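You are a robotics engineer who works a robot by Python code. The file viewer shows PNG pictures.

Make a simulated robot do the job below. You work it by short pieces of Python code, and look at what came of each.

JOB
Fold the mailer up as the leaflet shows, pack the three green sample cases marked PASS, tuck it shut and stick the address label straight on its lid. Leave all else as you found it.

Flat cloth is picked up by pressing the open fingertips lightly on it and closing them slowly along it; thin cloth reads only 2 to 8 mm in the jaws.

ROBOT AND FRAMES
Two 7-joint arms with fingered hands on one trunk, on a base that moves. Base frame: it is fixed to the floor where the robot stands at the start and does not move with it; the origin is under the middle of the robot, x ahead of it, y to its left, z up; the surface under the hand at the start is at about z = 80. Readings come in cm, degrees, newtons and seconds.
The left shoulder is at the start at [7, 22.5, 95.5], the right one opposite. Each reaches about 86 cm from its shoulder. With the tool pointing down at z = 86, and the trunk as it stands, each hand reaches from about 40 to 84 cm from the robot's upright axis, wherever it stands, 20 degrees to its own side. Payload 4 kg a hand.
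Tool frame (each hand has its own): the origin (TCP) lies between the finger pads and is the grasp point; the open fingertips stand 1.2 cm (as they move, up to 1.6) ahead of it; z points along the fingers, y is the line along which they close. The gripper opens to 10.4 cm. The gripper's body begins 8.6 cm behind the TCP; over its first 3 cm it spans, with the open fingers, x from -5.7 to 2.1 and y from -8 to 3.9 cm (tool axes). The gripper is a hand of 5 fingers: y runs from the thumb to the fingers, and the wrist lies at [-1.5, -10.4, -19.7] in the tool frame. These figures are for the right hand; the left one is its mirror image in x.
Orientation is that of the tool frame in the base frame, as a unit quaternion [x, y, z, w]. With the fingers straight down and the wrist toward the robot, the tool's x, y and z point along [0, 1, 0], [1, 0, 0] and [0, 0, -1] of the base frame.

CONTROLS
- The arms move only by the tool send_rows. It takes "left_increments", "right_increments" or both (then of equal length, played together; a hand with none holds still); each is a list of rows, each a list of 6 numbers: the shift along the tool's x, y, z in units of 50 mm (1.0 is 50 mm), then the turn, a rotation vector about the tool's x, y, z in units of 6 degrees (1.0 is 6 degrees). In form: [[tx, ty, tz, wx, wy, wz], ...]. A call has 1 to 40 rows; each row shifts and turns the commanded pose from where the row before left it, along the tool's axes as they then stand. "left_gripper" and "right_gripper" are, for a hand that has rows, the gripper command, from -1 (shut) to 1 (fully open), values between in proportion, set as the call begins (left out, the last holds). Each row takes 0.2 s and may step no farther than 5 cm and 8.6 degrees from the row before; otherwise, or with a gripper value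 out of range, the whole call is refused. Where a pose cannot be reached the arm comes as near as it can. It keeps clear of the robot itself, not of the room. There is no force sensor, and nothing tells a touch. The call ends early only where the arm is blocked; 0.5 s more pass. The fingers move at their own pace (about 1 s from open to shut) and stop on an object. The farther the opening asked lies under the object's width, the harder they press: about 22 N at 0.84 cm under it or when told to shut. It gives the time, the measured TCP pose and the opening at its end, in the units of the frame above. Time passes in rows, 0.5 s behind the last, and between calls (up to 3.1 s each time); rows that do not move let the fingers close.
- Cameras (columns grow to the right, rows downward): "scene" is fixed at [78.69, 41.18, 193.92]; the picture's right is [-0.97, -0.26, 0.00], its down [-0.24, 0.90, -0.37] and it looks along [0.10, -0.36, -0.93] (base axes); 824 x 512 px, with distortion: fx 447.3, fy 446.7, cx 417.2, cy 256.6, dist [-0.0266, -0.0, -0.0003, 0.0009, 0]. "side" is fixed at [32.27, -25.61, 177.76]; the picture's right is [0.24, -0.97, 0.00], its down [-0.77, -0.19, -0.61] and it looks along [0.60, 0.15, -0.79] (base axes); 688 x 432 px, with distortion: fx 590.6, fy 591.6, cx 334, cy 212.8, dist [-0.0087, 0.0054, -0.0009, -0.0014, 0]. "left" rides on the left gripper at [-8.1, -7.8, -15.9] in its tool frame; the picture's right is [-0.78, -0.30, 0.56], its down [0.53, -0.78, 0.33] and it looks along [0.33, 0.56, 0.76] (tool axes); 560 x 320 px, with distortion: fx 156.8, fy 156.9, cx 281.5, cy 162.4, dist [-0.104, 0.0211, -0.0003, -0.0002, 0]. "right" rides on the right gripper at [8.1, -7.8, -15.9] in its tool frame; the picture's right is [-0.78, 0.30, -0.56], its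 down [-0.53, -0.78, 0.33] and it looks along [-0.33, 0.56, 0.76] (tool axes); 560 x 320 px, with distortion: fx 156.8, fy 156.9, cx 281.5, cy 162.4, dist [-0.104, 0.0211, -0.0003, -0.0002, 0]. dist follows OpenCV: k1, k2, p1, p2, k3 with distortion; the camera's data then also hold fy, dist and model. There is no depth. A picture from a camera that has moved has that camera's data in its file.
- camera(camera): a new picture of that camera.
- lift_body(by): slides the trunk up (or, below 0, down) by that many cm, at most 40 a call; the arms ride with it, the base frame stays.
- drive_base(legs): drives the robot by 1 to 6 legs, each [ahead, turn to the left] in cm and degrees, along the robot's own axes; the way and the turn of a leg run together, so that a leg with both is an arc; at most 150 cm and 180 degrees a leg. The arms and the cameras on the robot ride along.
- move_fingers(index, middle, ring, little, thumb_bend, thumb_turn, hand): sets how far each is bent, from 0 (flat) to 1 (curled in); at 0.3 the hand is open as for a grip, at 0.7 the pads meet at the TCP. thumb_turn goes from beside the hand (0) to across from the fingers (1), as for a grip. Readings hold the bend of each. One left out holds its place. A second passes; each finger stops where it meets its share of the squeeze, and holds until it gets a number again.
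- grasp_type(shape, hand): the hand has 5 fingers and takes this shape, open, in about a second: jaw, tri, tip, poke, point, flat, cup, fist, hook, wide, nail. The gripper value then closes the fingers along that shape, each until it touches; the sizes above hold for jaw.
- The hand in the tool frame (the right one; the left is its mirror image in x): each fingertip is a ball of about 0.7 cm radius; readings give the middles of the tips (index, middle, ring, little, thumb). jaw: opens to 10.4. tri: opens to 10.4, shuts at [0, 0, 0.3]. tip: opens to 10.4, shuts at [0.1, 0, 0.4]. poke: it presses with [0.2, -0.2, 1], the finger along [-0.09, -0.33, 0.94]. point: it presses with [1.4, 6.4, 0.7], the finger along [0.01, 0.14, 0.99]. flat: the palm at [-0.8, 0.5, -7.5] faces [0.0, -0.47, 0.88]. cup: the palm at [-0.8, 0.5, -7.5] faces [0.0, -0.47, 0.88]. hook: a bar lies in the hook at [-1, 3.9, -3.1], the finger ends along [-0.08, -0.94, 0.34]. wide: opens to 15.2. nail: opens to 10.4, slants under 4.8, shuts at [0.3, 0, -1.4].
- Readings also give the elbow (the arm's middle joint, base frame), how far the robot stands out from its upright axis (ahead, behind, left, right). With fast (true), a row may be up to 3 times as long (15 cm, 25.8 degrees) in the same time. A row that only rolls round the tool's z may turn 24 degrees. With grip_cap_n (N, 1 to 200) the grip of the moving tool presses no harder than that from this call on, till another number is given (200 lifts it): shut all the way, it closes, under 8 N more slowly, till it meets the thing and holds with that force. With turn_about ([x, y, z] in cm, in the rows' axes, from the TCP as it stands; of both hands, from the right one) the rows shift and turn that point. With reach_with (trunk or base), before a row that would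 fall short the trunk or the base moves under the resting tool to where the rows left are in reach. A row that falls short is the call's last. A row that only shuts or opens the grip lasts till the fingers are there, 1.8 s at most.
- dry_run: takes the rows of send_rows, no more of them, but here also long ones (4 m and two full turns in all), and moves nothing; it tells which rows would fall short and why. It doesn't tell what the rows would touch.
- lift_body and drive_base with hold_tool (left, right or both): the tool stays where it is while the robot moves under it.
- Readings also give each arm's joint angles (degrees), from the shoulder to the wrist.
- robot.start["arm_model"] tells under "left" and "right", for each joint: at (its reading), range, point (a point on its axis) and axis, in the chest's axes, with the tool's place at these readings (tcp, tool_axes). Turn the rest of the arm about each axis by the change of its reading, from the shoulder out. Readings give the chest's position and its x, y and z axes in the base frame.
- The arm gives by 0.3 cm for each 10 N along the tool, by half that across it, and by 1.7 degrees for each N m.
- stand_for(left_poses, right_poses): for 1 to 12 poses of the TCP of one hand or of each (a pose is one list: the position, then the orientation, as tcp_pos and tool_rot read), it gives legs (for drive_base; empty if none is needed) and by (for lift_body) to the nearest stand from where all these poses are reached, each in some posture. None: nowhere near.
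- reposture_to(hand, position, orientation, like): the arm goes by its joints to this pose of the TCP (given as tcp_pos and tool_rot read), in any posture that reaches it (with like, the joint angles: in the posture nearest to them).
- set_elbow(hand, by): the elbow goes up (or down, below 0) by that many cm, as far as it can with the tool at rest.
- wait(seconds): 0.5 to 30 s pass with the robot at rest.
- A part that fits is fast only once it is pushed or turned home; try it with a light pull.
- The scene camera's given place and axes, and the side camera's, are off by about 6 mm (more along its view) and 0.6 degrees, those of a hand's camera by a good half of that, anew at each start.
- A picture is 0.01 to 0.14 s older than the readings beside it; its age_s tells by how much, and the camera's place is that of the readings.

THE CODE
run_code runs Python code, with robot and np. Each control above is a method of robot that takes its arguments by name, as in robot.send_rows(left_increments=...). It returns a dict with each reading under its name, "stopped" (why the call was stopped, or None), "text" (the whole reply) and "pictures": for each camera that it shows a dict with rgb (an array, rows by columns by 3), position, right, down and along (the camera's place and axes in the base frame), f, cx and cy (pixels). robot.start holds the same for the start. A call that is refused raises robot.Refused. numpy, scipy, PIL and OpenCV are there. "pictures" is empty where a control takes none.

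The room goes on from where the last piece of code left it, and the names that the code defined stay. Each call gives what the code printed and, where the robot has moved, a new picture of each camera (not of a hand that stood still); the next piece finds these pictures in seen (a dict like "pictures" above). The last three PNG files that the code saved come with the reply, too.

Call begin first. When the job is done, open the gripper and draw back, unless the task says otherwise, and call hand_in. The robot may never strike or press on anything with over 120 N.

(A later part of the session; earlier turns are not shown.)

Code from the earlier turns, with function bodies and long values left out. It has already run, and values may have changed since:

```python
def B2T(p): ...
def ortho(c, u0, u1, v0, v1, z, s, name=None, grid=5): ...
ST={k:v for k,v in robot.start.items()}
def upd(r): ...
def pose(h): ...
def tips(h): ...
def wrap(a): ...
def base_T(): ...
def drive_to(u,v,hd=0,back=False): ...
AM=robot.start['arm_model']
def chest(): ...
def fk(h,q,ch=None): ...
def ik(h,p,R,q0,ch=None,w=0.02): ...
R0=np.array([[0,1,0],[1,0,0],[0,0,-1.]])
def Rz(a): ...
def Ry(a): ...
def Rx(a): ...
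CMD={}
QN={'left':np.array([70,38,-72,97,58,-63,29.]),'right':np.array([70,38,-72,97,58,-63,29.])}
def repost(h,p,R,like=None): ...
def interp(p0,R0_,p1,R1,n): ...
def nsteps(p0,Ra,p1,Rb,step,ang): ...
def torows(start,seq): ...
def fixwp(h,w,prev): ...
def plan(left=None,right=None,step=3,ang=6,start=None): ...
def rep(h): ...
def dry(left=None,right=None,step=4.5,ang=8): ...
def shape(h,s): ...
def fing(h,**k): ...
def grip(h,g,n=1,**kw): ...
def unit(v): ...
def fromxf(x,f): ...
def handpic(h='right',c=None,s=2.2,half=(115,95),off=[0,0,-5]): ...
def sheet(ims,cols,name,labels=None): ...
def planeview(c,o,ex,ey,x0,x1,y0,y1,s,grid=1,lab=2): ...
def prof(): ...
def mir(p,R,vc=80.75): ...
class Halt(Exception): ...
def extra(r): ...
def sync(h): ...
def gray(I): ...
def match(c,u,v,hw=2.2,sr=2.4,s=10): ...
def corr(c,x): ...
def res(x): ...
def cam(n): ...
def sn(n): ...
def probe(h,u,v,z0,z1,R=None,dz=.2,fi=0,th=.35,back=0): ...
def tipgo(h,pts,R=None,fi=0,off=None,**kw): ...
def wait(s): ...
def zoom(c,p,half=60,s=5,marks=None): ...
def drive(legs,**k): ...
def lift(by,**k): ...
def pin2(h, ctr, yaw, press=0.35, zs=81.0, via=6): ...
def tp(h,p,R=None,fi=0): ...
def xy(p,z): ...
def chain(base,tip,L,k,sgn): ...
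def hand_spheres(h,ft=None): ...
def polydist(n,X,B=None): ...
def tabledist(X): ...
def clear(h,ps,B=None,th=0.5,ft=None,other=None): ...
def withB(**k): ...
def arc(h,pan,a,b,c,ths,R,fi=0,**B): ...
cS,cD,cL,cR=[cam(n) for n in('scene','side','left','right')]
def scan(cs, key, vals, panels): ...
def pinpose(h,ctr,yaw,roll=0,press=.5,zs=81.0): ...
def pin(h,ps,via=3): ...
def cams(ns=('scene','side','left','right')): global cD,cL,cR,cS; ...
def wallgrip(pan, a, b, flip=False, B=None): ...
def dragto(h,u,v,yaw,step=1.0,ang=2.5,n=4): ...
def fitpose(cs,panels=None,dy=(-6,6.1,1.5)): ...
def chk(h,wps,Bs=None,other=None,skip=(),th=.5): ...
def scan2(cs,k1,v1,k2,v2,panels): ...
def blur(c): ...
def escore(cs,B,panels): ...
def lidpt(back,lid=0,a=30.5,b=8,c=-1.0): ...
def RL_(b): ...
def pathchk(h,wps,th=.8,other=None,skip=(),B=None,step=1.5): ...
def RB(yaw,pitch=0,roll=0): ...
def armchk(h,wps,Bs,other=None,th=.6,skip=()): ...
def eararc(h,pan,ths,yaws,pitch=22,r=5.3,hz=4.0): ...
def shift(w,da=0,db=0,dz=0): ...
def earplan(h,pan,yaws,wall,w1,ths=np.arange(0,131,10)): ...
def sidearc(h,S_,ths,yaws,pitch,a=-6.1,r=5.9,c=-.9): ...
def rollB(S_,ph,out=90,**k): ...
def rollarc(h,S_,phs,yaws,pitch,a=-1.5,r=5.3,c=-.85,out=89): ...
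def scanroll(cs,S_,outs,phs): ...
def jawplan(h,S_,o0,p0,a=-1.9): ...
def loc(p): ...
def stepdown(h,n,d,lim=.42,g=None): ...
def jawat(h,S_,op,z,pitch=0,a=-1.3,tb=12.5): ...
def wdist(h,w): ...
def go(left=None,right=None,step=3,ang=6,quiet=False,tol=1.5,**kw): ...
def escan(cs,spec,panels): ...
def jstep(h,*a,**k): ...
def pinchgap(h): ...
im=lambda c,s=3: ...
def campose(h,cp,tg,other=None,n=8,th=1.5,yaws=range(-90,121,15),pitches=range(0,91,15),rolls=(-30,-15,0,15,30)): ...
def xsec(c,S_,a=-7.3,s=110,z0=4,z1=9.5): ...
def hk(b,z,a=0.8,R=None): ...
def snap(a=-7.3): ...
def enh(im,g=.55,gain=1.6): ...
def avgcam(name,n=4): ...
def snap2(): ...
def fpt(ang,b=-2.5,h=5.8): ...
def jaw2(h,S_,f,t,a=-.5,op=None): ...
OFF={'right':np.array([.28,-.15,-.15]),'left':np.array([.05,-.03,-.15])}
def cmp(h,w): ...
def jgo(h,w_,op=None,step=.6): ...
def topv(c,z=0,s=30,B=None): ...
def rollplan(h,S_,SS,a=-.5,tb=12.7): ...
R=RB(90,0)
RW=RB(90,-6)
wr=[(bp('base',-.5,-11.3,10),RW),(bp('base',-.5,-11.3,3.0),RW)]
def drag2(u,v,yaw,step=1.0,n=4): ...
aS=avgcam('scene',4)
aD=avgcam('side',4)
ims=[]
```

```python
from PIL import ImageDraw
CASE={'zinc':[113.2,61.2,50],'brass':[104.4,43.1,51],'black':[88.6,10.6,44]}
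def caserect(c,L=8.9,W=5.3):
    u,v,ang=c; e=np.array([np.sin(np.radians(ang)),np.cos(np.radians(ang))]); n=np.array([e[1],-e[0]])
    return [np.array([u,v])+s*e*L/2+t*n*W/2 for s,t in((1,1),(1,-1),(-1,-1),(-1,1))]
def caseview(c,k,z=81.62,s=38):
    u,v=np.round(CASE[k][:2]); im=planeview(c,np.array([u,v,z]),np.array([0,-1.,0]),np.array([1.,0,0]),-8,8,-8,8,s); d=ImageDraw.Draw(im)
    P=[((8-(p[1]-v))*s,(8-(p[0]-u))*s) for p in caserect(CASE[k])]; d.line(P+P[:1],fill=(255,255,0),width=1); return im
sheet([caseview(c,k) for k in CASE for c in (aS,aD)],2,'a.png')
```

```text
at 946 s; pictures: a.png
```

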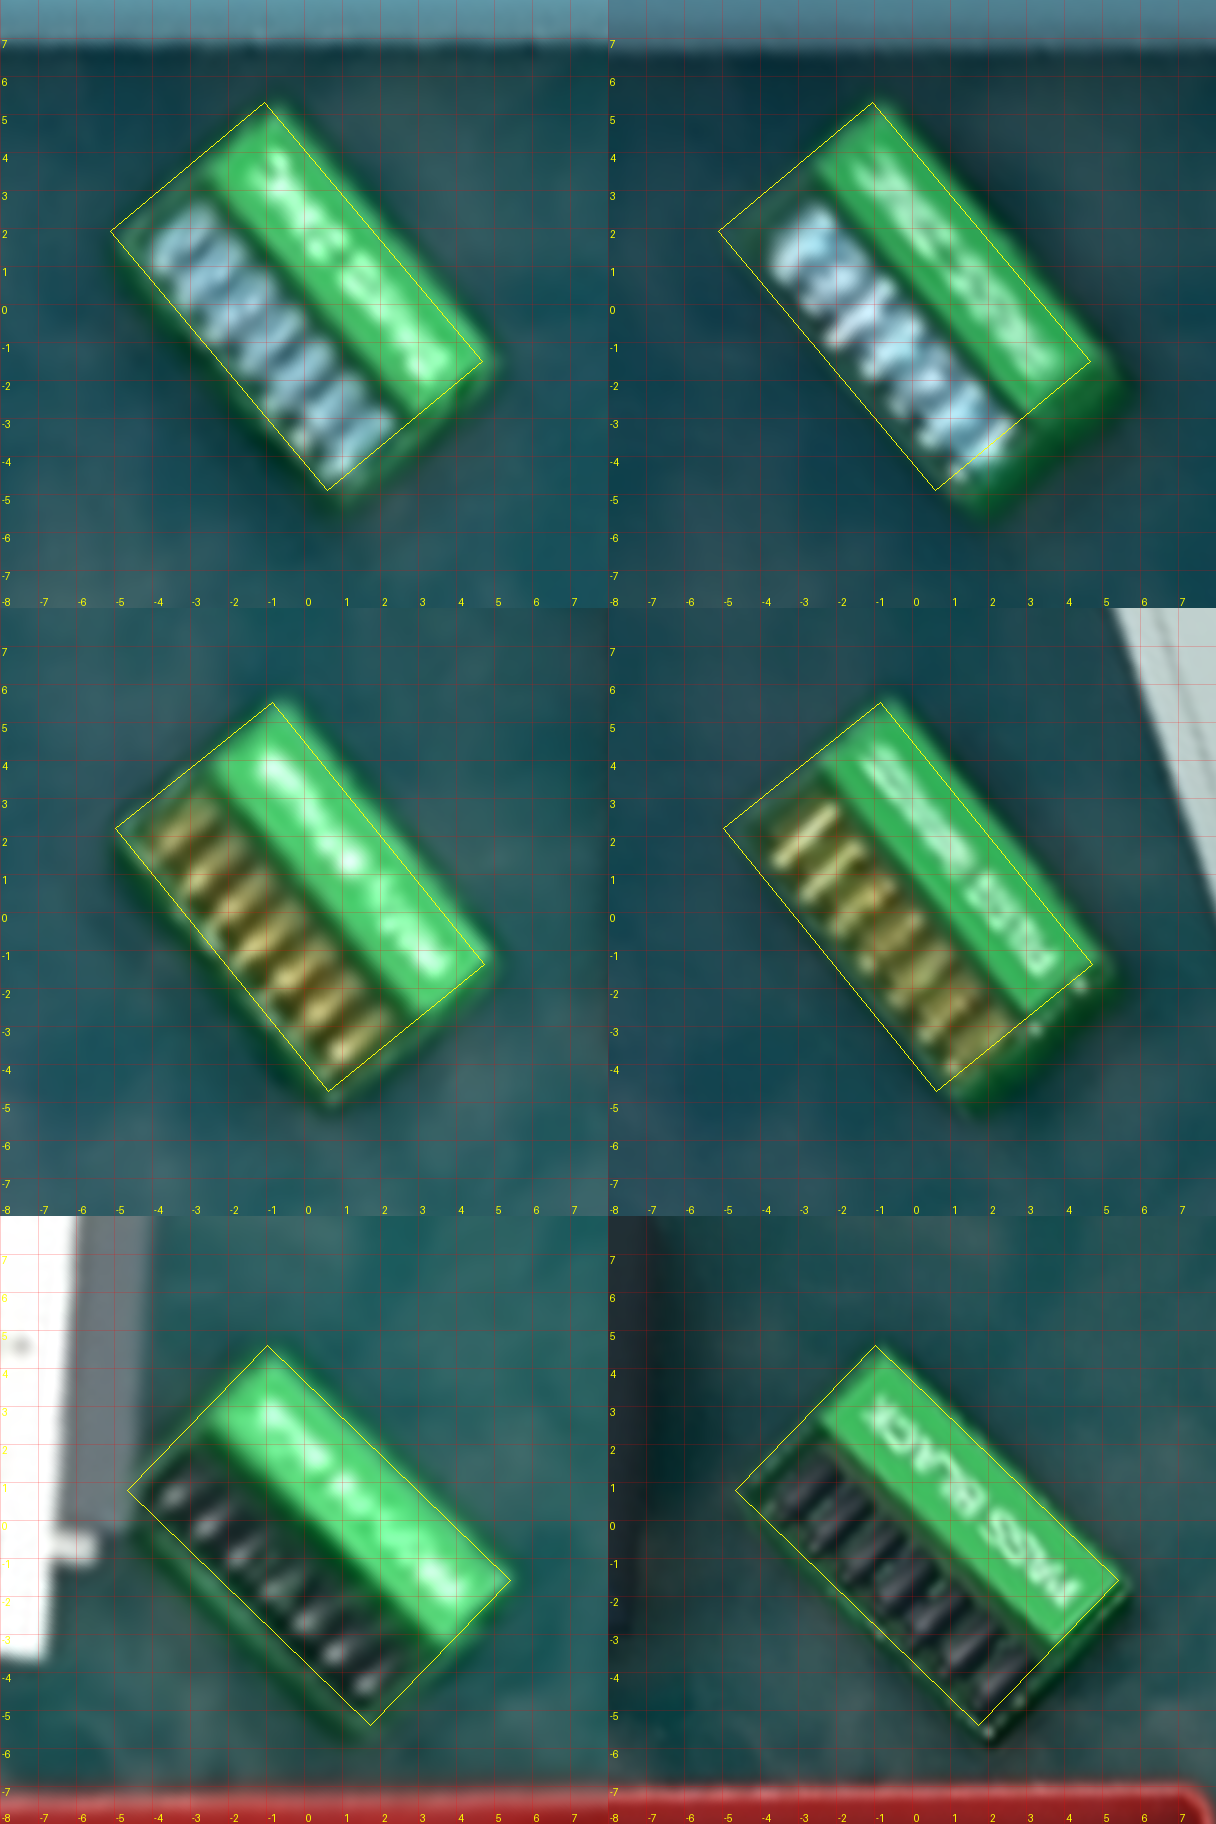

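```python
CASE={'zinc':[113.15,60.9,49.5],'brass':[104.4,42.85,50.5],'black':[88.55,10.5,44]}
am=robot.start['arm_model']; print(am['right']); print(QN)
print({k:v for k,v in ST.items() if 'base' in k or 'elbow' in k or 'lift' in k or 'trunk' in k or 'body' in k})
ortho(aS,55,125,-15,112,80.05,14,'a.png')
```

```text
{'at': [2.64, 124.71, 14.25, 106.29, 113.41, -60.25, 24.86], 'range': [[-66.0, 170.0], [-23.0, 147.0], [-147.0, 147.0], [2.0, 144.0], [-164.0, 164.0], [-115.0, 115.0], [-172.0, 172.0]], 'point': [[6.98, -15.49, 0.01], [6.98, -22.49, 0.01], [6.72, -30.63, 5.64], [8.04, -49.33, 19.28], [17.73, -47.21, 21.27], [37.28, -39.51, 22.9], [40.59, -39.51, 18.51]], 'axis': [[0.0, -1.0, 0.0001], [-0.9989, 0.0, -0.0462], [-0.0263, -0.822, 0.5689], [-0.2826, 0.552, 0.7845], [0.9277, 0.3651, 0.0773], [0.336, -0.9073, 0.2529], [0.6015, 0.0001, -0.7989]], 'slides': [False, False, False, False, False, False, False], 'tcp': [47.72, -38.01, 3.18], 'tool_axes': [[-0.0002, 1.0, 0.0], [1.0, 0.0002, -0.0004], [-0.0004, 0.0, -1.0]]}
{'left': array([ 70.,  38., -72.,  97.,  58., -63.,  29.]), 'right': array([ 70.,  38., -72.,  97.,  58., -63.,  29.])}
{'left_elbow': [102.72, 84.15, 102.07], 'right_elbow': [54.11, 6.67, 106.65], 'trunk travel left (down, up)': [-67.0, 27.0]}
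at 946 s; pictures: a.png
```

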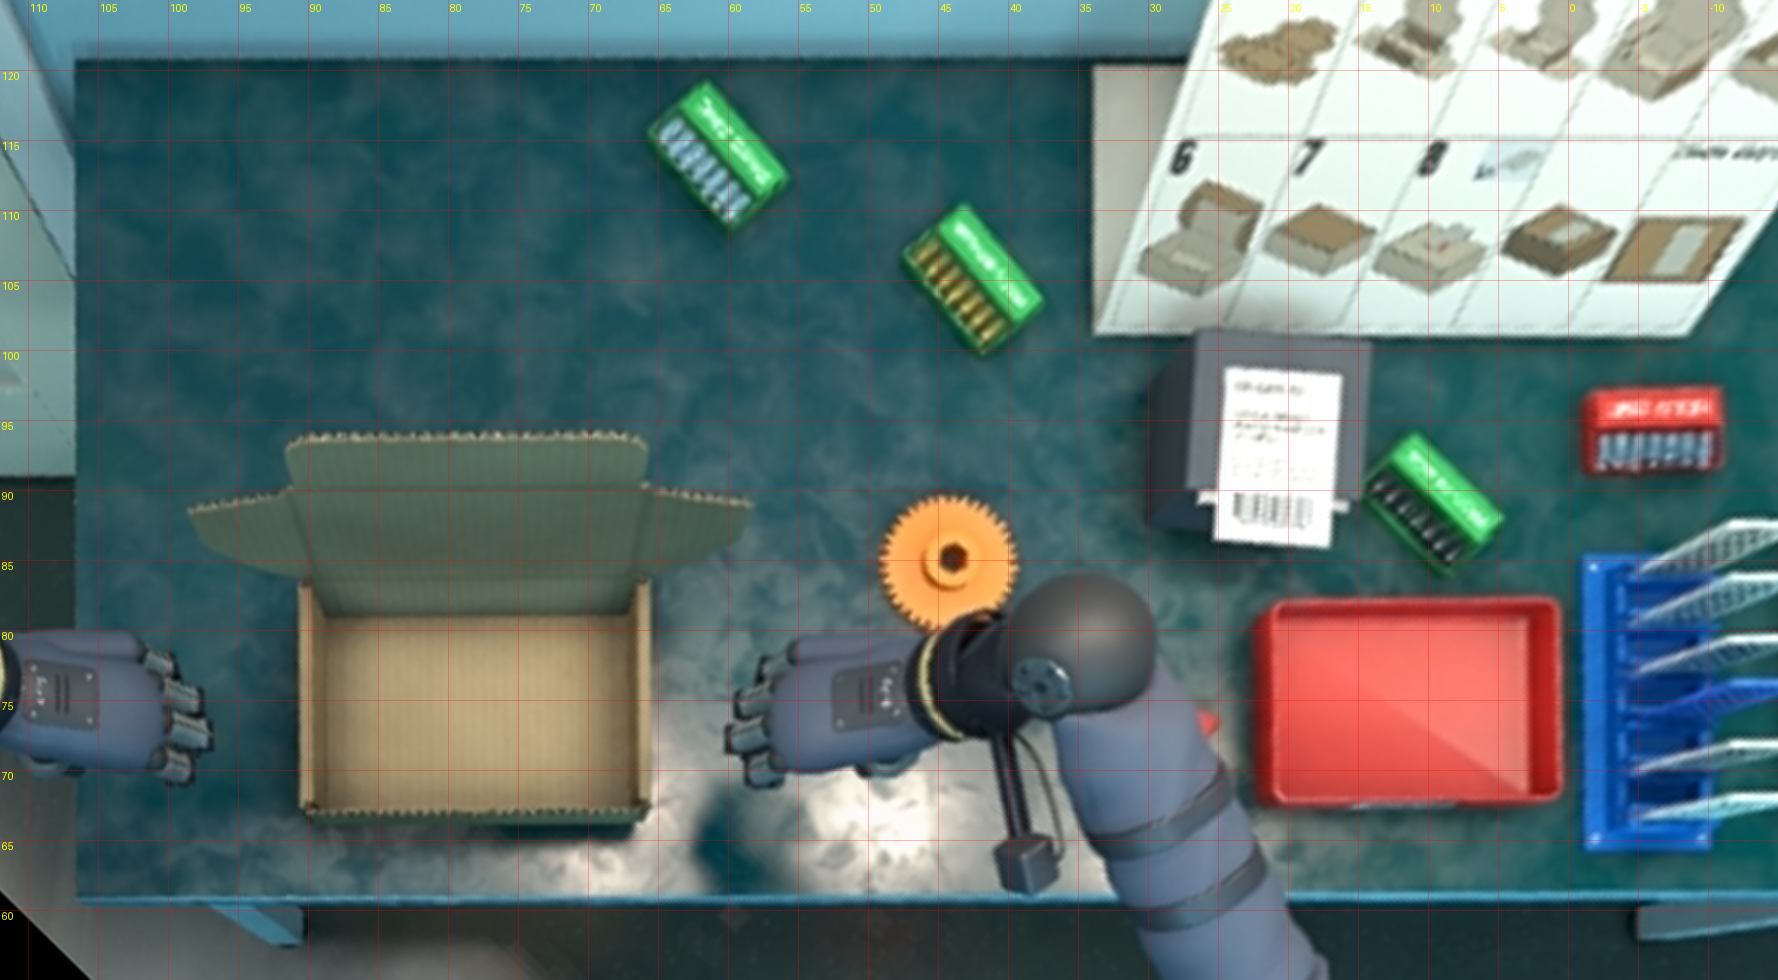

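```python
print(chest(),base_T())
def Rw(yaw,pitch=0,roll=0): return Rz(yaw)@Ry(-pitch)@Rx(roll)@R0
def caseP(k,sh=1.0,z=81.3):
    u,v,ang=CASE[k]; R=Rw(-ang); return (np.array([u,v,z])+R@np.array([sh,0,0]),R)
def boxd(X,lo,hi): 
    d=np.maximum(np.maximum(np.array(lo)-X,X-np.array(hi)),0); return np.linalg.norm(d,axis=1)
OBS={'disp':([86.3,18.5,80],[99,30.5,88.6]),'label':([82.5,20.5,87.5],[87,29,88.8]),'tray':([67,0.5,80],[82,22.8,83]),'gear':([79,39,80],[90,50,83]),'rack':([64,-11,80],[86,-1,95]),'holdB':([67.5,25,80],[78.5,36,81.8]),'holdZ':([91,-11,80],[97.5,-.5,81.8])}
def obsd(X):
    o={k:boxd(X,*b) for k,b in OBS.items()}
    # leaflet board: wedge
    n=np.array([-.857,0,.515]); dpl=(X-np.array([101,0,80.]))@n; o['leaf']=np.hypot(np.maximum(dpl,0),np.maximum(np.maximum(X[:,1]-34,-8.5-X[:,1]),0))
    return o
def obschk(h,ps,th=1.5,ft=None):
    C,r,N=hand_spheres(h,ft); X=ps[0]+C@ps[1].T; out={}
    for k,d in obsd(X).items():
        d=d-r
        if d.min()<th: out[(str(N[d.argmin()]),k)]=round(float(d.min()),1)
    return out
def armclear(h,q,ch=None,B=None):
    p,R,pts=fk(h,q,ch); S,E,W=pts[1],pts[3],pts[5]
    X=np.vstack([np.linspace(S,E,12),np.linspace(E,W,14)]); r=np.r_[np.full(12,6.0),np.linspace(6,4.6,14)]
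    o={n:(polydist(n,X,B)-r).min() for n in PAN}; o.update({k:(d-r).min() for k,d in obsd(X).items()}); o['table']=(tabledist(X)-r).min()
    k=min(o,key=o.get); return k,round(float(o[k]),1),E.round()
def margin(h,q):
    rg=np.array(AM[h]['range']); m=np.minimum(q-rg[:,0],rg[:,1]-q); return int(m.argmin())+1,round(float(m.min()))
targets={k:caseP(k) for k in CASE}
targets['put0']=(bp('base',0,-4,1.5),RB(0)); targets['put90']=(bp('base',0,-3.6,1.5),RB(90)); targets['put90b']=(bp('base',0,3.6,1.5),RB(90))
for (u,v,hd,z) in ((32,62,30,117.5),(32,58,20,112),(32,64,40,112)):
    ch=(np.array([u,v,z]),Rz(hd)); print('stance',u,v,hd,z)
    for k,(p,R) in targets.items():
        q,e=ik('right',p,R,np.array([70,50,-65,70,65,-68,25.]),ch)
        print('  ',k,round(e,1),np.round(q),margin('right',q),armclear('right',q,ch))
```

```text
(array([ 19.18,  81.44, 117.4 ]), array([[ 1.  , -0.03, -0.  ],
       [ 0.03,  1.  ,  0.  ],
       [ 0.  , -0.  ,  1.  ]])) (np.float64(19.34414020952954), np.float64(81.45496632835878), 1.5)
stance 32 62 30 117.5
   zinc 0.0 [ 69.  20. -66.  27.  29. -79.  91.] (4, 25) ('dustR', 3.5, array([ 80.,  53., 107.]))
   brass 0.0 [ 61.  62. -77.  82.  42. -84. 107.] (6, 31) ('disp', 13.5, array([ 77.,  29., 109.]))
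   black 0.0 [ 33. 109. -87.  97.  41. -32. 110.] (2, 38) ('label', 8.1, array([ 61.,  16., 125.]))
   put0 0.0 [  75.   28. -108.  124.   36. -102.  130.] (6, 13) ('dustR', 5.3, array([ 81.,  48., 109.]))
   put90 0.0 [ 42.  50. -65. 121.  56. -55.   3.] (4, 23) ('dustR', 1.9, array([ 75.,  33., 101.]))
   put90b 0.0 [ 49.  38. -70. 112.  54. -58.   7.] (4, 32) ('dustR', 1.1, array([ 77.,  40., 100.]))
stance 32 58 20 112
   zinc 2.3 [ 79.  -2. -67.   7.  27. -72.  87.] (4, 5) ('dustR', 1.4, array([ 76.,  53., 106.]))
   brass 0.0 [ 79.  43. -91.  74.  49. -88. 106.] (6, 27) ('label', 11.7, array([ 77.,  28., 107.]))
   black 0.0 [ 30. 102. -60. 105.  49. -53.  95.] (4, 39) ('label', 8.1, array([ 56.,   8., 117.]))
   put0 0.0 [  90.    9. -110.  113.   52.  -94.  128.] (6, 21) ('dustR', 7.6, array([ 78.,  47., 112.]))
   put90 0.0 [ 61.  32. -75. 112.  64. -60.   5.] (4, 32) ('dustR', 1.9, array([76., 33., 98.]))
   put90b 0.0 [ 64.  20. -78. 100.  63. -60.   6.] (2, 43) ('dustR', 1.1, array([77., 40., 99.]))
stance 32 64 40 112
   zinc 0.0 [ 76.  50. -85.  58.  49. -87. 102.] (6, 28) ('dustR', 7.6, array([ 84.,  47., 107.]))
   brass 0.0 [ 49.  84. -64.  93.  48. -84. 107.] (6, 31) ('disp', 13.4, array([ 76.,  29., 109.]))
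   black 0.0 [  37.  124. -101.   96.   50.  -19.  105.] (2, 23) ('label', 8.1, array([ 62.,  23., 125.]))
   put0 0.0 [  87.   42. -113.  139.   45. -104.  140.] (4, 5) ('dustR', 3.6, array([ 85.,  52., 110.]))
   put90 0.0 [ 37.  71. -56. 135.  62. -52.  10.] (4, 9) ('dustR', 1.8, array([ 78.,  33., 103.]))
   put90b 0.0 [ 50.  57. -66. 127.  58. -58.  16.] (4, 17) ('dustR', -0.2, array([ 81.,  41., 100.]))
at 946 s; pictures: none, as the robot has not moved
```

```python
go(left=[shift(CMD['left'],-8,0,0)],right=[shift(CMD['right'],-8,0,0)])
lift(22)
for h in ('left','right'): print(h,pose(h)[0],B2T(ST[h+'_elbow']))
drive_to(32,62,35); sync('left'); sync('right')
for h in ('left','right'): print(h,pose(h)[0],B2T(ST[h+'_elbow']),ST[h+'_joint angles'])
print(chest())
```

```text
left at [59.01 99.38 96.64] err [ 0.01 -0.02  0.11] rot [-0.1  -0.33  0.16] open 4.17
right at [58.84 56.55 96.27] err [-0.42  0.12  0.12] rot [ 0.22 -0.12  0.18] open 4.1
chest [ 19.38  81.42 139.28] []
left [ 59.16  99.42 118.49] [ 42.58 127.93 123.71]
right [ 59.07  56.69 118.06] [ 37.45  28.87 131.01]
base [31.54 62.23 34.1 ]
left [ 55.32  98.74 118.68] [ 26.2  113.61 123.55] [44.2, 46.7, -32.2, 120.9, 90.7, -95.5, -31.8]
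right [ 78.31  62.7  118.08] [ 75.18  27.72 130.9 ] [42.3, 69.1, -35.2, 120.2, 103.2, -83.1, -44.9]
(array([ 31.58,  61.98, 139.32]), array([[ 0.83, -0.56,  0.  ],
       [ 0.56,  0.83, -0.  ],
       [-0.  ,  0.  ,  1.  ]]))
at 959 s; pictures: scene, right, left, side
```

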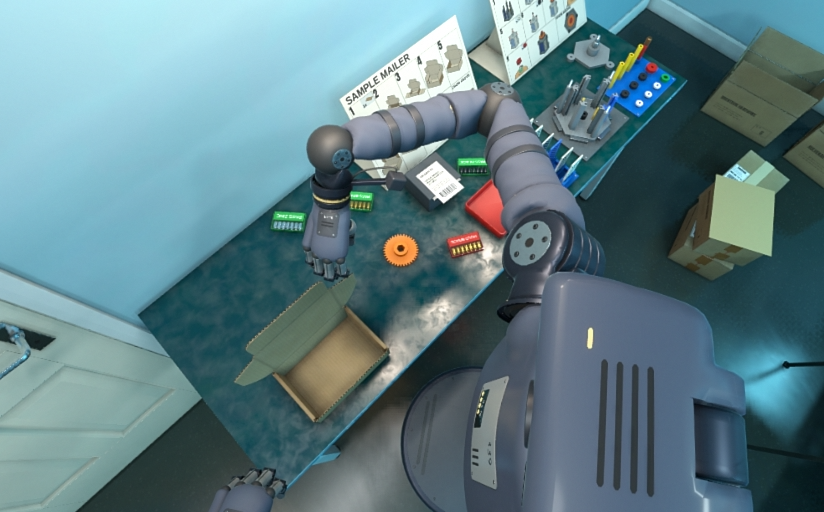

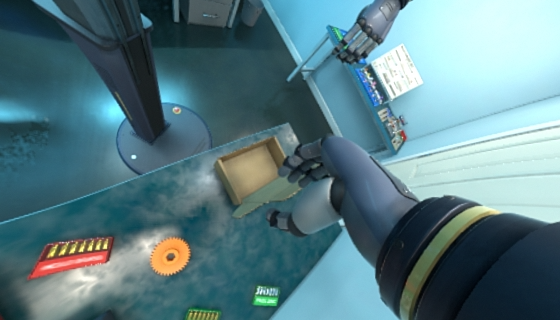

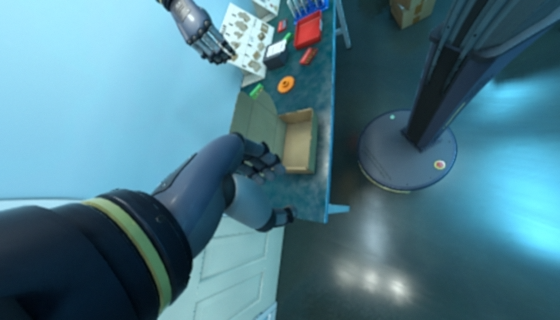

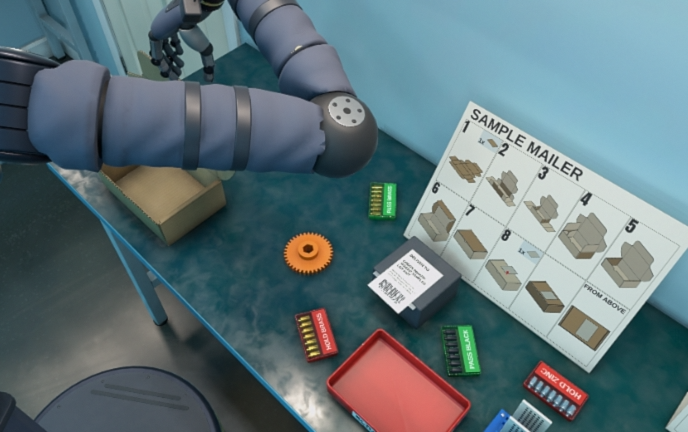

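```python
wr=[(np.array([88,50,120.]),Rw(65)),(np.array([96,46,120.]),Rw(5)),(np.array([101,48,120.]),Rw(-50))]
go(right=wr,ang=8,step=4,right_gripper=7.4/5.2-1)
print(ST['right_joint angles'],B2T(ST['right_elbow']))
q=np.array(ST['right_joint angles']); c,Rc=chest()
print(armclear('right',q,(c-[0,0,23],Rc)),armclear('left',np.array(ST['left_joint angles']),(c-[0,0,23],Rc)),obschk('right',(CMD['right'][0]-[0,0,23],CMD['right'][1]),th=5),clear('left',(CMD['left'][0]-[0,0,23],CMD['left'][1]),th=5))
```

```text
right at [100.81  48.1  119.91] err [-0.19  0.1  -0.09] rot [-0.13  0.19 -0.13] open 7.19
[-37.2, 127.9, 14.9, 100.8, 80.6, -74.4, 119.9] [ 75.65  33.78 154.75]
('tuck', 14.9, array([ 76.,  34., 132.])) ('table', 30.3, array([ 26., 114., 101.])) {} {}
at 964 s; pictures: scene, right, side
```

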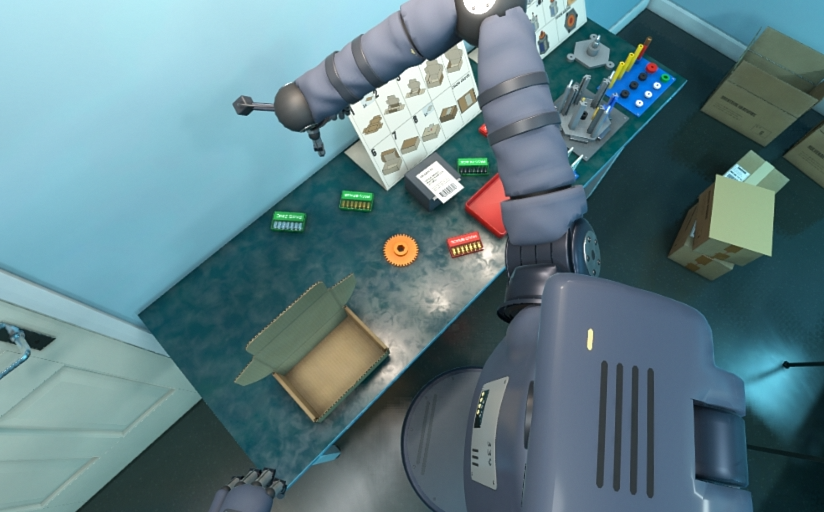

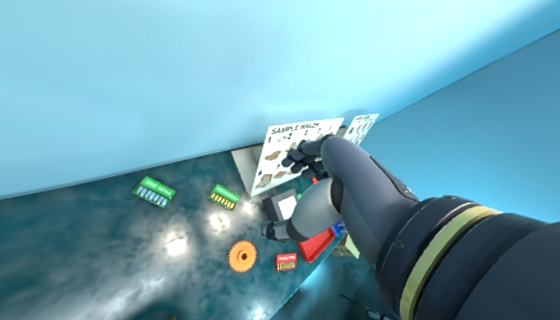

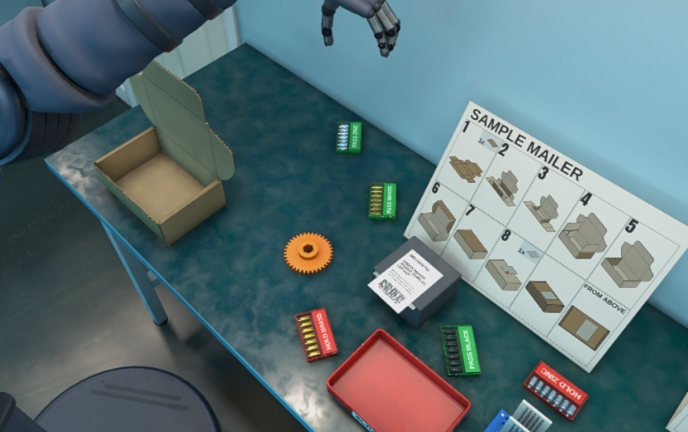

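```python
lift(-23)
print(ST['right_fingertips'])
OFF['right']=np.array([.2,-.1,0])
P,R=caseP('zinc',sh=.7)
print(clear('right',(P,R),th=2),obschk('right',(P,R)))
go(right=[cmp('right',(P+[-2,-3,12],R)),cmp('right',(P+[0,0,5],R))])
q=np.array(ST['right_joint angles']); print(q,armclear('right',q))
CS=cams()
sheet([caseview(cR,'zinc'),view(cR,ctr=P,half=70,size=608,over=False)],2,'a.png')
```

```text
chest [ 31.43  62.15 116.58] []
[[0.64, 4.39, 0.4], [-1.14, 4.39, 0.3], [-2.78, 4.52, 0.07], [-4.25, 4.4, -1.26], [0.0, -4.46, 0.37]]
{('thumb3', 'table'): 0.1, ('index2', 'table'): 1.9, ('middle2', 'table'): 1.7, ('ring3', 'table'): 0.5, ('little3', 'table'): 1.8, ('middle3', 'table'): 0.3, ('index3', 'table'): 0.1} {}
right hand would fall short: row 7, 8, 9 (row 7: joint 1, 2 at its end (1 is at the shoulder); short by 2.6 cm and 0.0 degrees; another posture of the arm reaches the last pose; with reach_with the robot looks for a place from which the rows are in reach)
right fingertips at the last pose, as now bent (base frame): [[130.7, -7.8, 85.9], [129.0, -8.1, 85.9], [127.4, -8.5, 86.2], [126.0, -8.7, 87.6], [128.5, 0.8, 86.0]]
Traceback (most recent call last):
  File "code169", line 6, in <module>
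    go(right=[cmp('right',(P+[-2,-3,12],R)),cmp('right',(P+[0,0,5],R))])
    ~~^^^^^^^^^^^^^^^^^^^^^^^^^^^^^^^^^^^^^^^^^^^^^^^^^^^^^^^^^^^^^^^^^^
  File "code88", line 8, in go
    if not d['text'].startswith('every row is in reach'): print(d['text']); raise Halt('dry run')
                                                                            ^^^^^^^^^^^^^^^^^^^^^
Halt: dry run
at 967 s; pictures: scene, right, left, side
```

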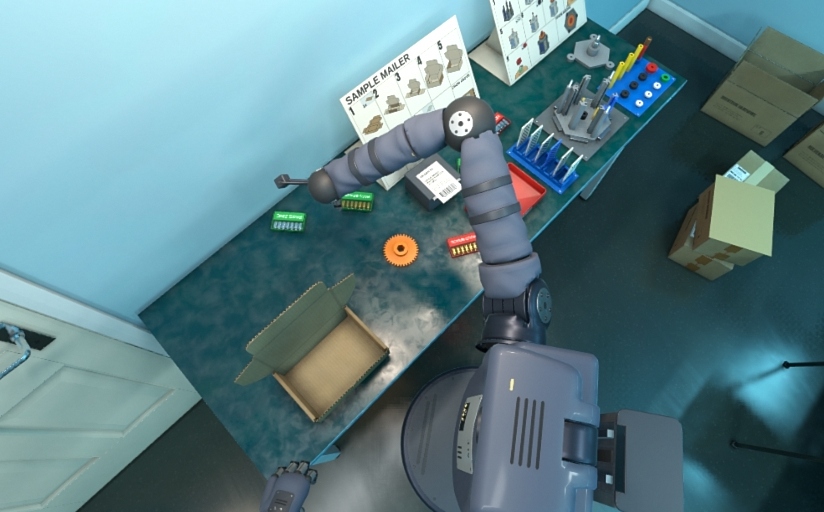

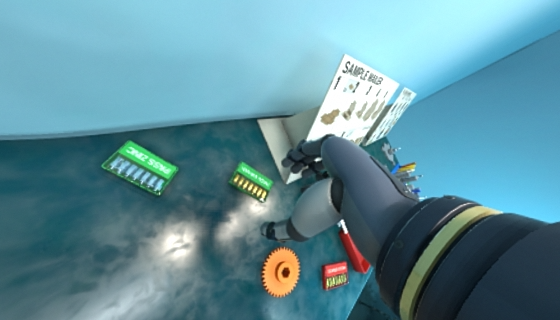

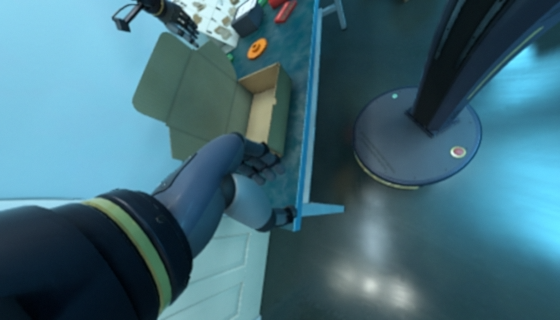

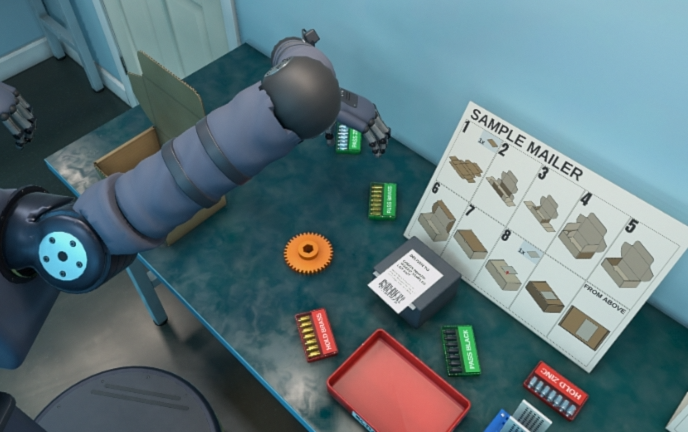

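```python
r=upd(robot.set_elbow(hand='right',by=-18)); sync('right')
q=np.array(ST['right_joint angles']); print(q,armclear('right',q),pose('right')[0])
_=dry(right=[cmp('right',(P+[-2,-3,12],R)),cmp('right',(P+[0,0,5],R)),cmp('right',(P,R))])
```

```text
[-63.3 110.2  57.3 100.7  63.3 -95.8 112.9] ('tuck', 14.9, array([ 77.,  29., 121.])) [100.9   47.99  97.05]
right hand would fall short: row 5, 6, 7, 8 (row 5: joint 1, 2 at its end (1 is at the shoulder); short by 3.9 cm and 0.0 degrees; another posture of the arm reaches the last pose; with reach_with the robot looks for a place from which the rows are in reach)
right fingertips at the last pose, as now bent (base frame): [[130.7, -7.9, 80.9], [129.0, -8.2, 80.9], [127.4, -8.7, 81.2], [126.0, -8.8, 82.6], [128.5, 0.7, 81.0]]
at 969 s; pictures: scene, side
```

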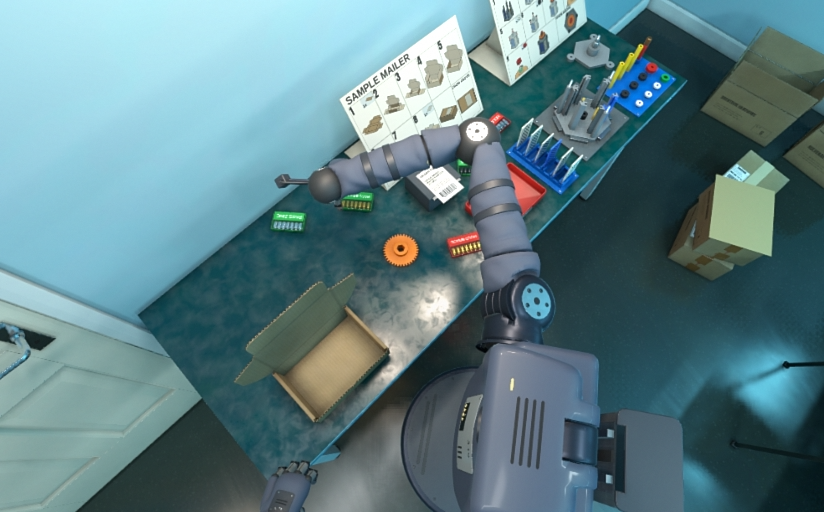

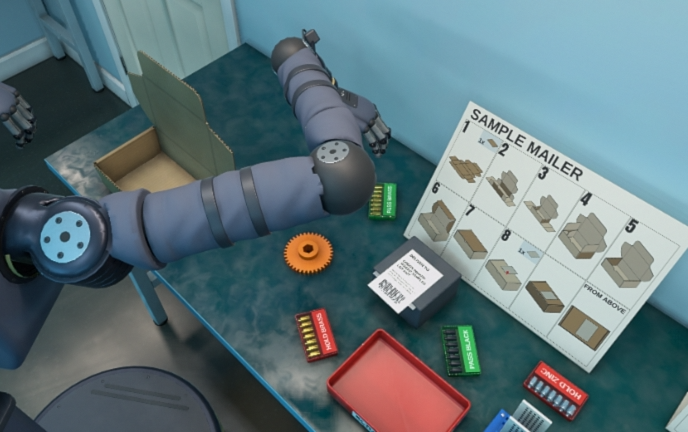

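```python
lift(20)
go(right=[(np.array([94,45,118.]),Rw(-50))])
q0=np.array(ST['right_joint angles']); pt=(np.array([96,50,117.]),Rw(-50))
q1,e=ik('right',*pt,np.array([70,55,-80,90,50,-85,105.])); print(q0,np.round(q1),e)
for t in np.linspace(0,1,7):
    q=q0+(q1-q0)*t; p,R_,_=fk('right',q); print(p.round(),armclear('right',q),clear('right',(p,R_),th=6),obschk('right',(p,R_),th=6))
```

```text
chest [ 31.61  62.06 136.02] []
right at [ 94.04  45.04 118.  ] err [0.04 0.04 0.  ] rot [ 0.13 -0.19 -0.02] open 7.19
[ -42.6  100.4   40.9  117.7   62.9 -102.   116.6] [ 102.   73. -103.  112.   61. -106.  118.] 0.002283707751451361
[ 94.  45. 118.] ('tuck', 29.4, array([ 73.,  24., 141.])) {} {}
[ 94.  41. 117.] ('tuck', 31.0, array([ 71.,  22., 139.])) {} {}
[ 93.  40. 115.] ('tuck', 30.9, array([ 70.,  21., 137.])) {} {}
[ 93.  42. 113.] ('tuck', 29.3, array([ 71.,  22., 135.])) {} {}
[ 93.  46. 113.] ('tuck', 27.2, array([ 73.,  24., 134.])) {} {}
[ 94.  49. 114.] ('tuck', 26.1, array([ 75.,  26., 135.])) {} {}
[ 96.  50. 117.] ('tuck', 26.7, array([ 77.,  28., 138.])) {} {}
at 973 s; pictures: scene, right, left, side
```

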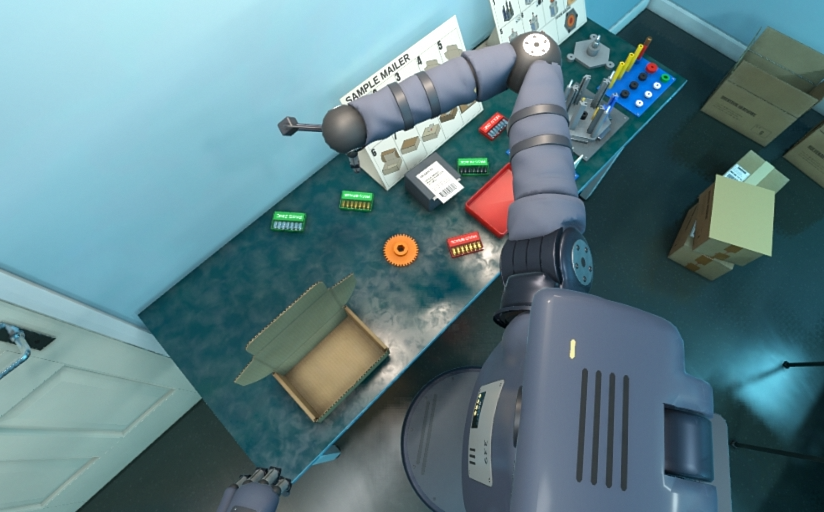

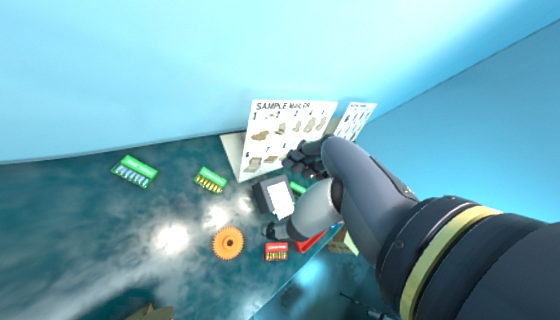

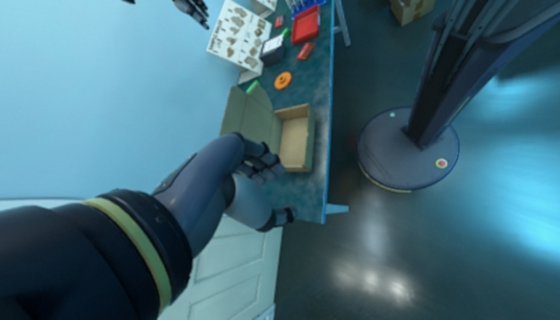

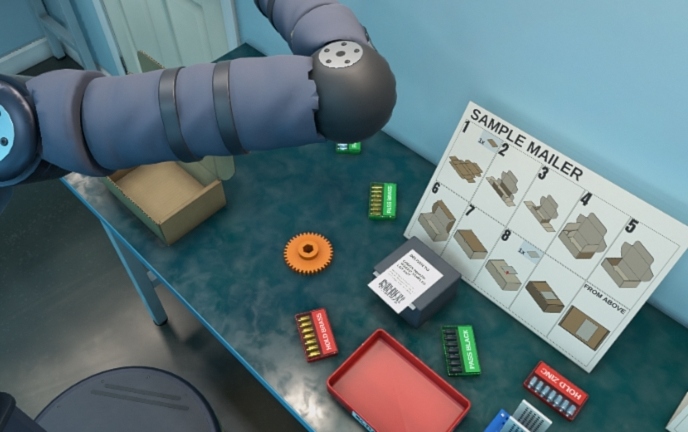

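```python
repost('right',*pt,like=q1)
go(right=[(np.array([102,50,117.]),Rw(-50))])
lift(-19)
go(right=[cmp('right',(P+[-3,-4,11],R))])
q=np.array(ST['right_joint angles']); print(q,armclear('right',q))
go(right=[cmp('right',(P+[0,0,5],R))])
q=np.array(ST['right_joint angles']); print(q,armclear('right',q))
CS=cams()
sheet([caseview(cR,'zinc'),view(cR,ctr=P,half=70,size=608,over=False)],2,'a.png')
```

```text
right [ 95.95  49.87 116.89] [93.6, 73.2, -94.3, 111.3, 58.4, -108.0, 117.4]
right at [102.07  49.95 117.09] err [ 0.07 -0.05  0.09] rot [-0.13  0.19 -0.13] open 7.19
chest [ 31.51  62.   117.86] []
right at [110.92  57.46  92.24] err [ 0.04  0.2  -0.06] rot [0.25 0.04 0.28] open 7.19
[ 85.7  48.  -93.5  65.7  54.1 -90.7 103.3] ('tuck', 14.0, array([ 82.,  41., 116.]))
right at [113.63  61.32  86.09] err [-0.25  0.07 -0.21] rot [ 0.32 -0.05  0.17] open 7.19
[ 79.6  34.6 -94.1  43.9  53.9 -81.1 100.3] ('dustR', 9.8, array([ 82.,  49., 113.]))
Traceback (most recent call last):
  File "code172", line 8, in <module>
    CS=cams()
  File "code35", line 9, in cams
    out=[cam(n) for n in ns]
         ~~~^^^
  File "code17", line 2, in cam
    def cam(n): return corr(robot.camera(camera=n)['pictures'][n],CC[n])
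                       ~~~~^^^^^^^^^^^^^^^^^^^^^^^^^^^^^^^^^^^^^^^^^^^^^
  File "code16", line 45, in corr
    c=dict(c); R=Rc(c); c['position']=np.array(c['position'])+x[:3]@R
                 ~~^^^
TypeError: 'numpy.ndarray' object is not callable
at 985 s; pictures: scene, right, left, side
```

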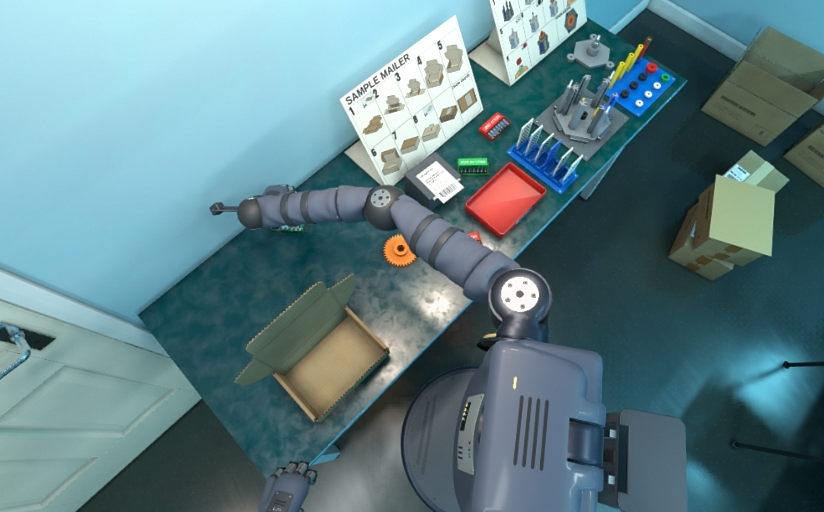

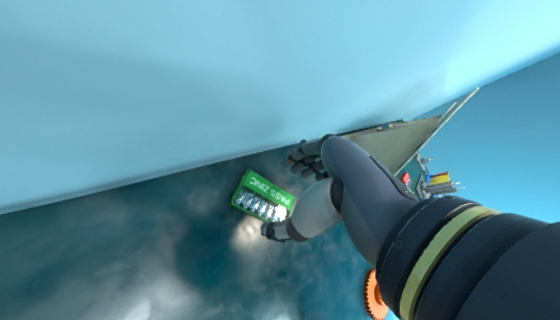

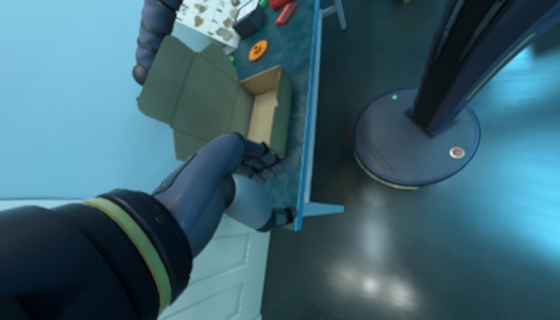

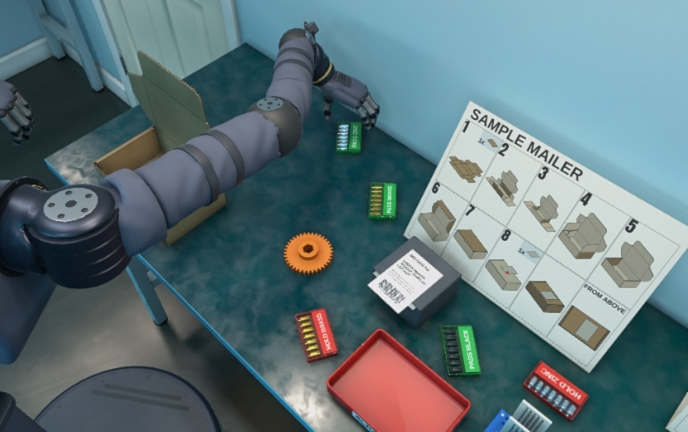

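```python
def Rc(c): return np.array([c['right'],c['down'],c['along']],float)
import types
G=globals(); used=set()
def names(co):
    s=set(co.co_names)
    for k in co.co_consts:
        if isinstance(k,types.CodeType): s|=names(k)
    return s
for k,f in list(G.items()):
    if isinstance(f,types.FunctionType) and f.__globals__ is G: used|=names(f.__code__)
print(sorted(n for n in used if n in G and not isinstance(G[n],(types.FunctionType,types.ModuleType,type))))
CS=cams()
sheet([caseview(cR,'zinc'),view(cR,ctr=P,half=70,size=608,over=False),view(cS,size=608)],3,'a.png')
```

```text
['AM', 'BX', 'CAMT', 'CASE', 'CAX', 'CC', 'CMD', 'FL', 'LM', 'MCP', 'OBS', 'OFF', 'PAN', 'QN', 'R0', 'RH', 'RT', 'S', 'ST', 'STD', 'ZT', '_G', '_S', '_sc', 'robot', 's', 'seen', 'views', 'x']
at 985 s; pictures: a.png
```

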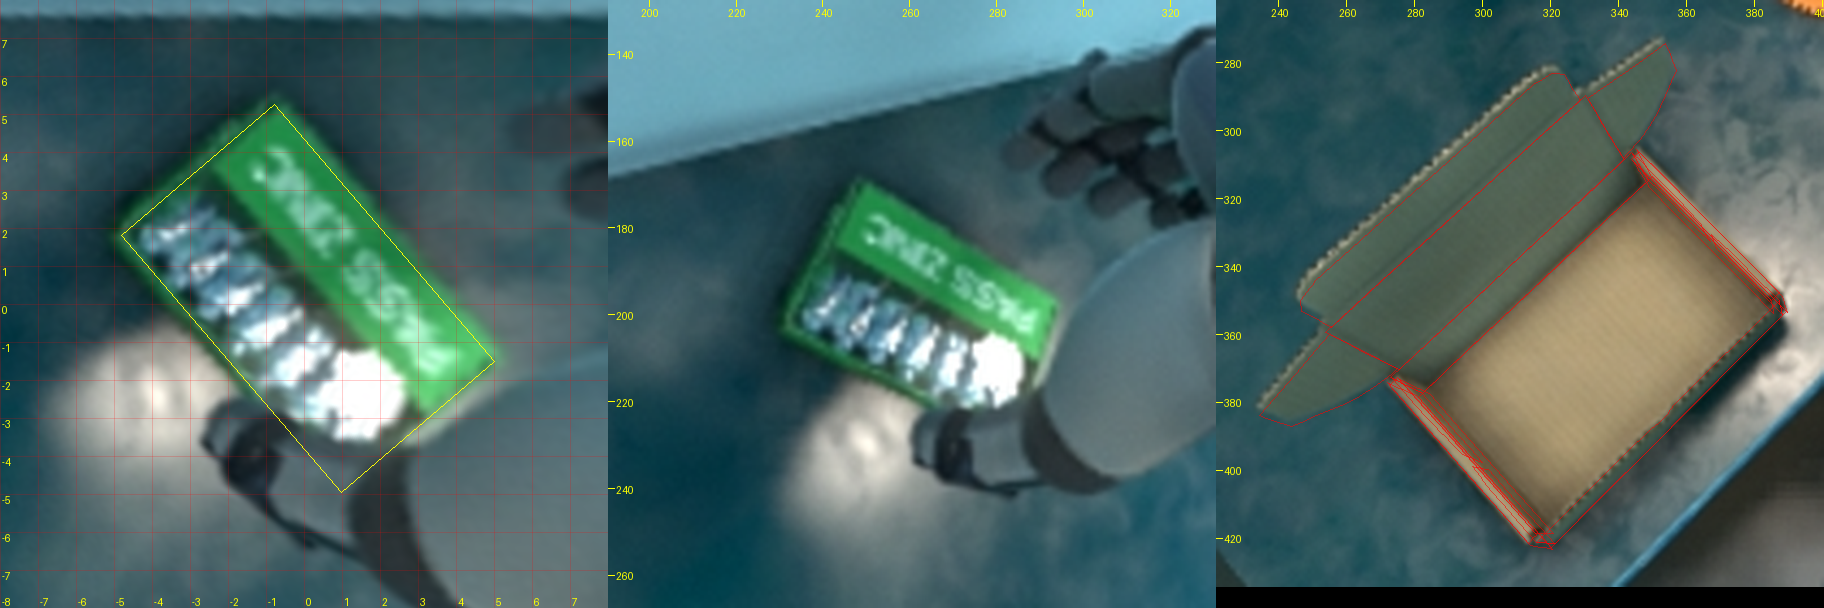

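```python
def settle(h,w,n=1):
    for i in range(n):
        e=w[0]-pose(h)[0]
        if np.linalg.norm(e)>.12: go(**{h:[(CMD[h][0]+e,w[1])]},step=.5,quiet=True)
def pick(k,sh=.7):
    P,R=caseP(k,sh=sh,z=81.42)
    go(right=[cmp('right',(P+[0,0,2.2],R))],step=1.5,quiet=True); settle('right',(P+[0,0,2.2],R))
    go(right=[(CMD['right'][0]-[0,0,2.2],R)],step=.6); print('tips z',tips('right')[:,2], 'off',pose('right')[0]-P)
    grip('right',-1,6,grip_cap_n=16); print('open',ST['right_opening'],pinchgap('right'),ST['right_fingertips'])
    go(right=[(CMD['right'][0]+[0,0,1.5],R)],step=.5,quiet=True); go(right=[(CMD['right'][0]+[0,0,4],R)],step=1.5)
    print('open',ST['right_opening'],pinchgap('right'))
    return P,R
P,R=pick('zinc')
CS=cams()
sheet([view(cR,ctr=pose('right')[0],half=70,size=608,over=False),zoom(cD,pose('right')[0],40,7.5)],2,'a.png')
```

```text
right at [113.79  61.6   81.44] err [-0.06  0.31 -0.16] rot [ 0.23 -0.12  0.17] open 7.19
tips z [81.04 81.13 81.35 82.68 81.08] off [0.1  0.24 0.02]
open 4.94 6.56 [[0.63, 3.29, 0.44], [-1.08, 3.24, 0.41], [-2.79, 3.31, 0.03], [-4.21, 2.87, -1.22], [0.13, -3.29, 0.3]]
right at [113.8   61.37  86.84] err [-0.04  0.09 -0.26] rot [ 0.29 -0.21  0.28] open 4.88
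open 4.88 6.51
at 991 s; pictures: scene, right, side, a.png
```

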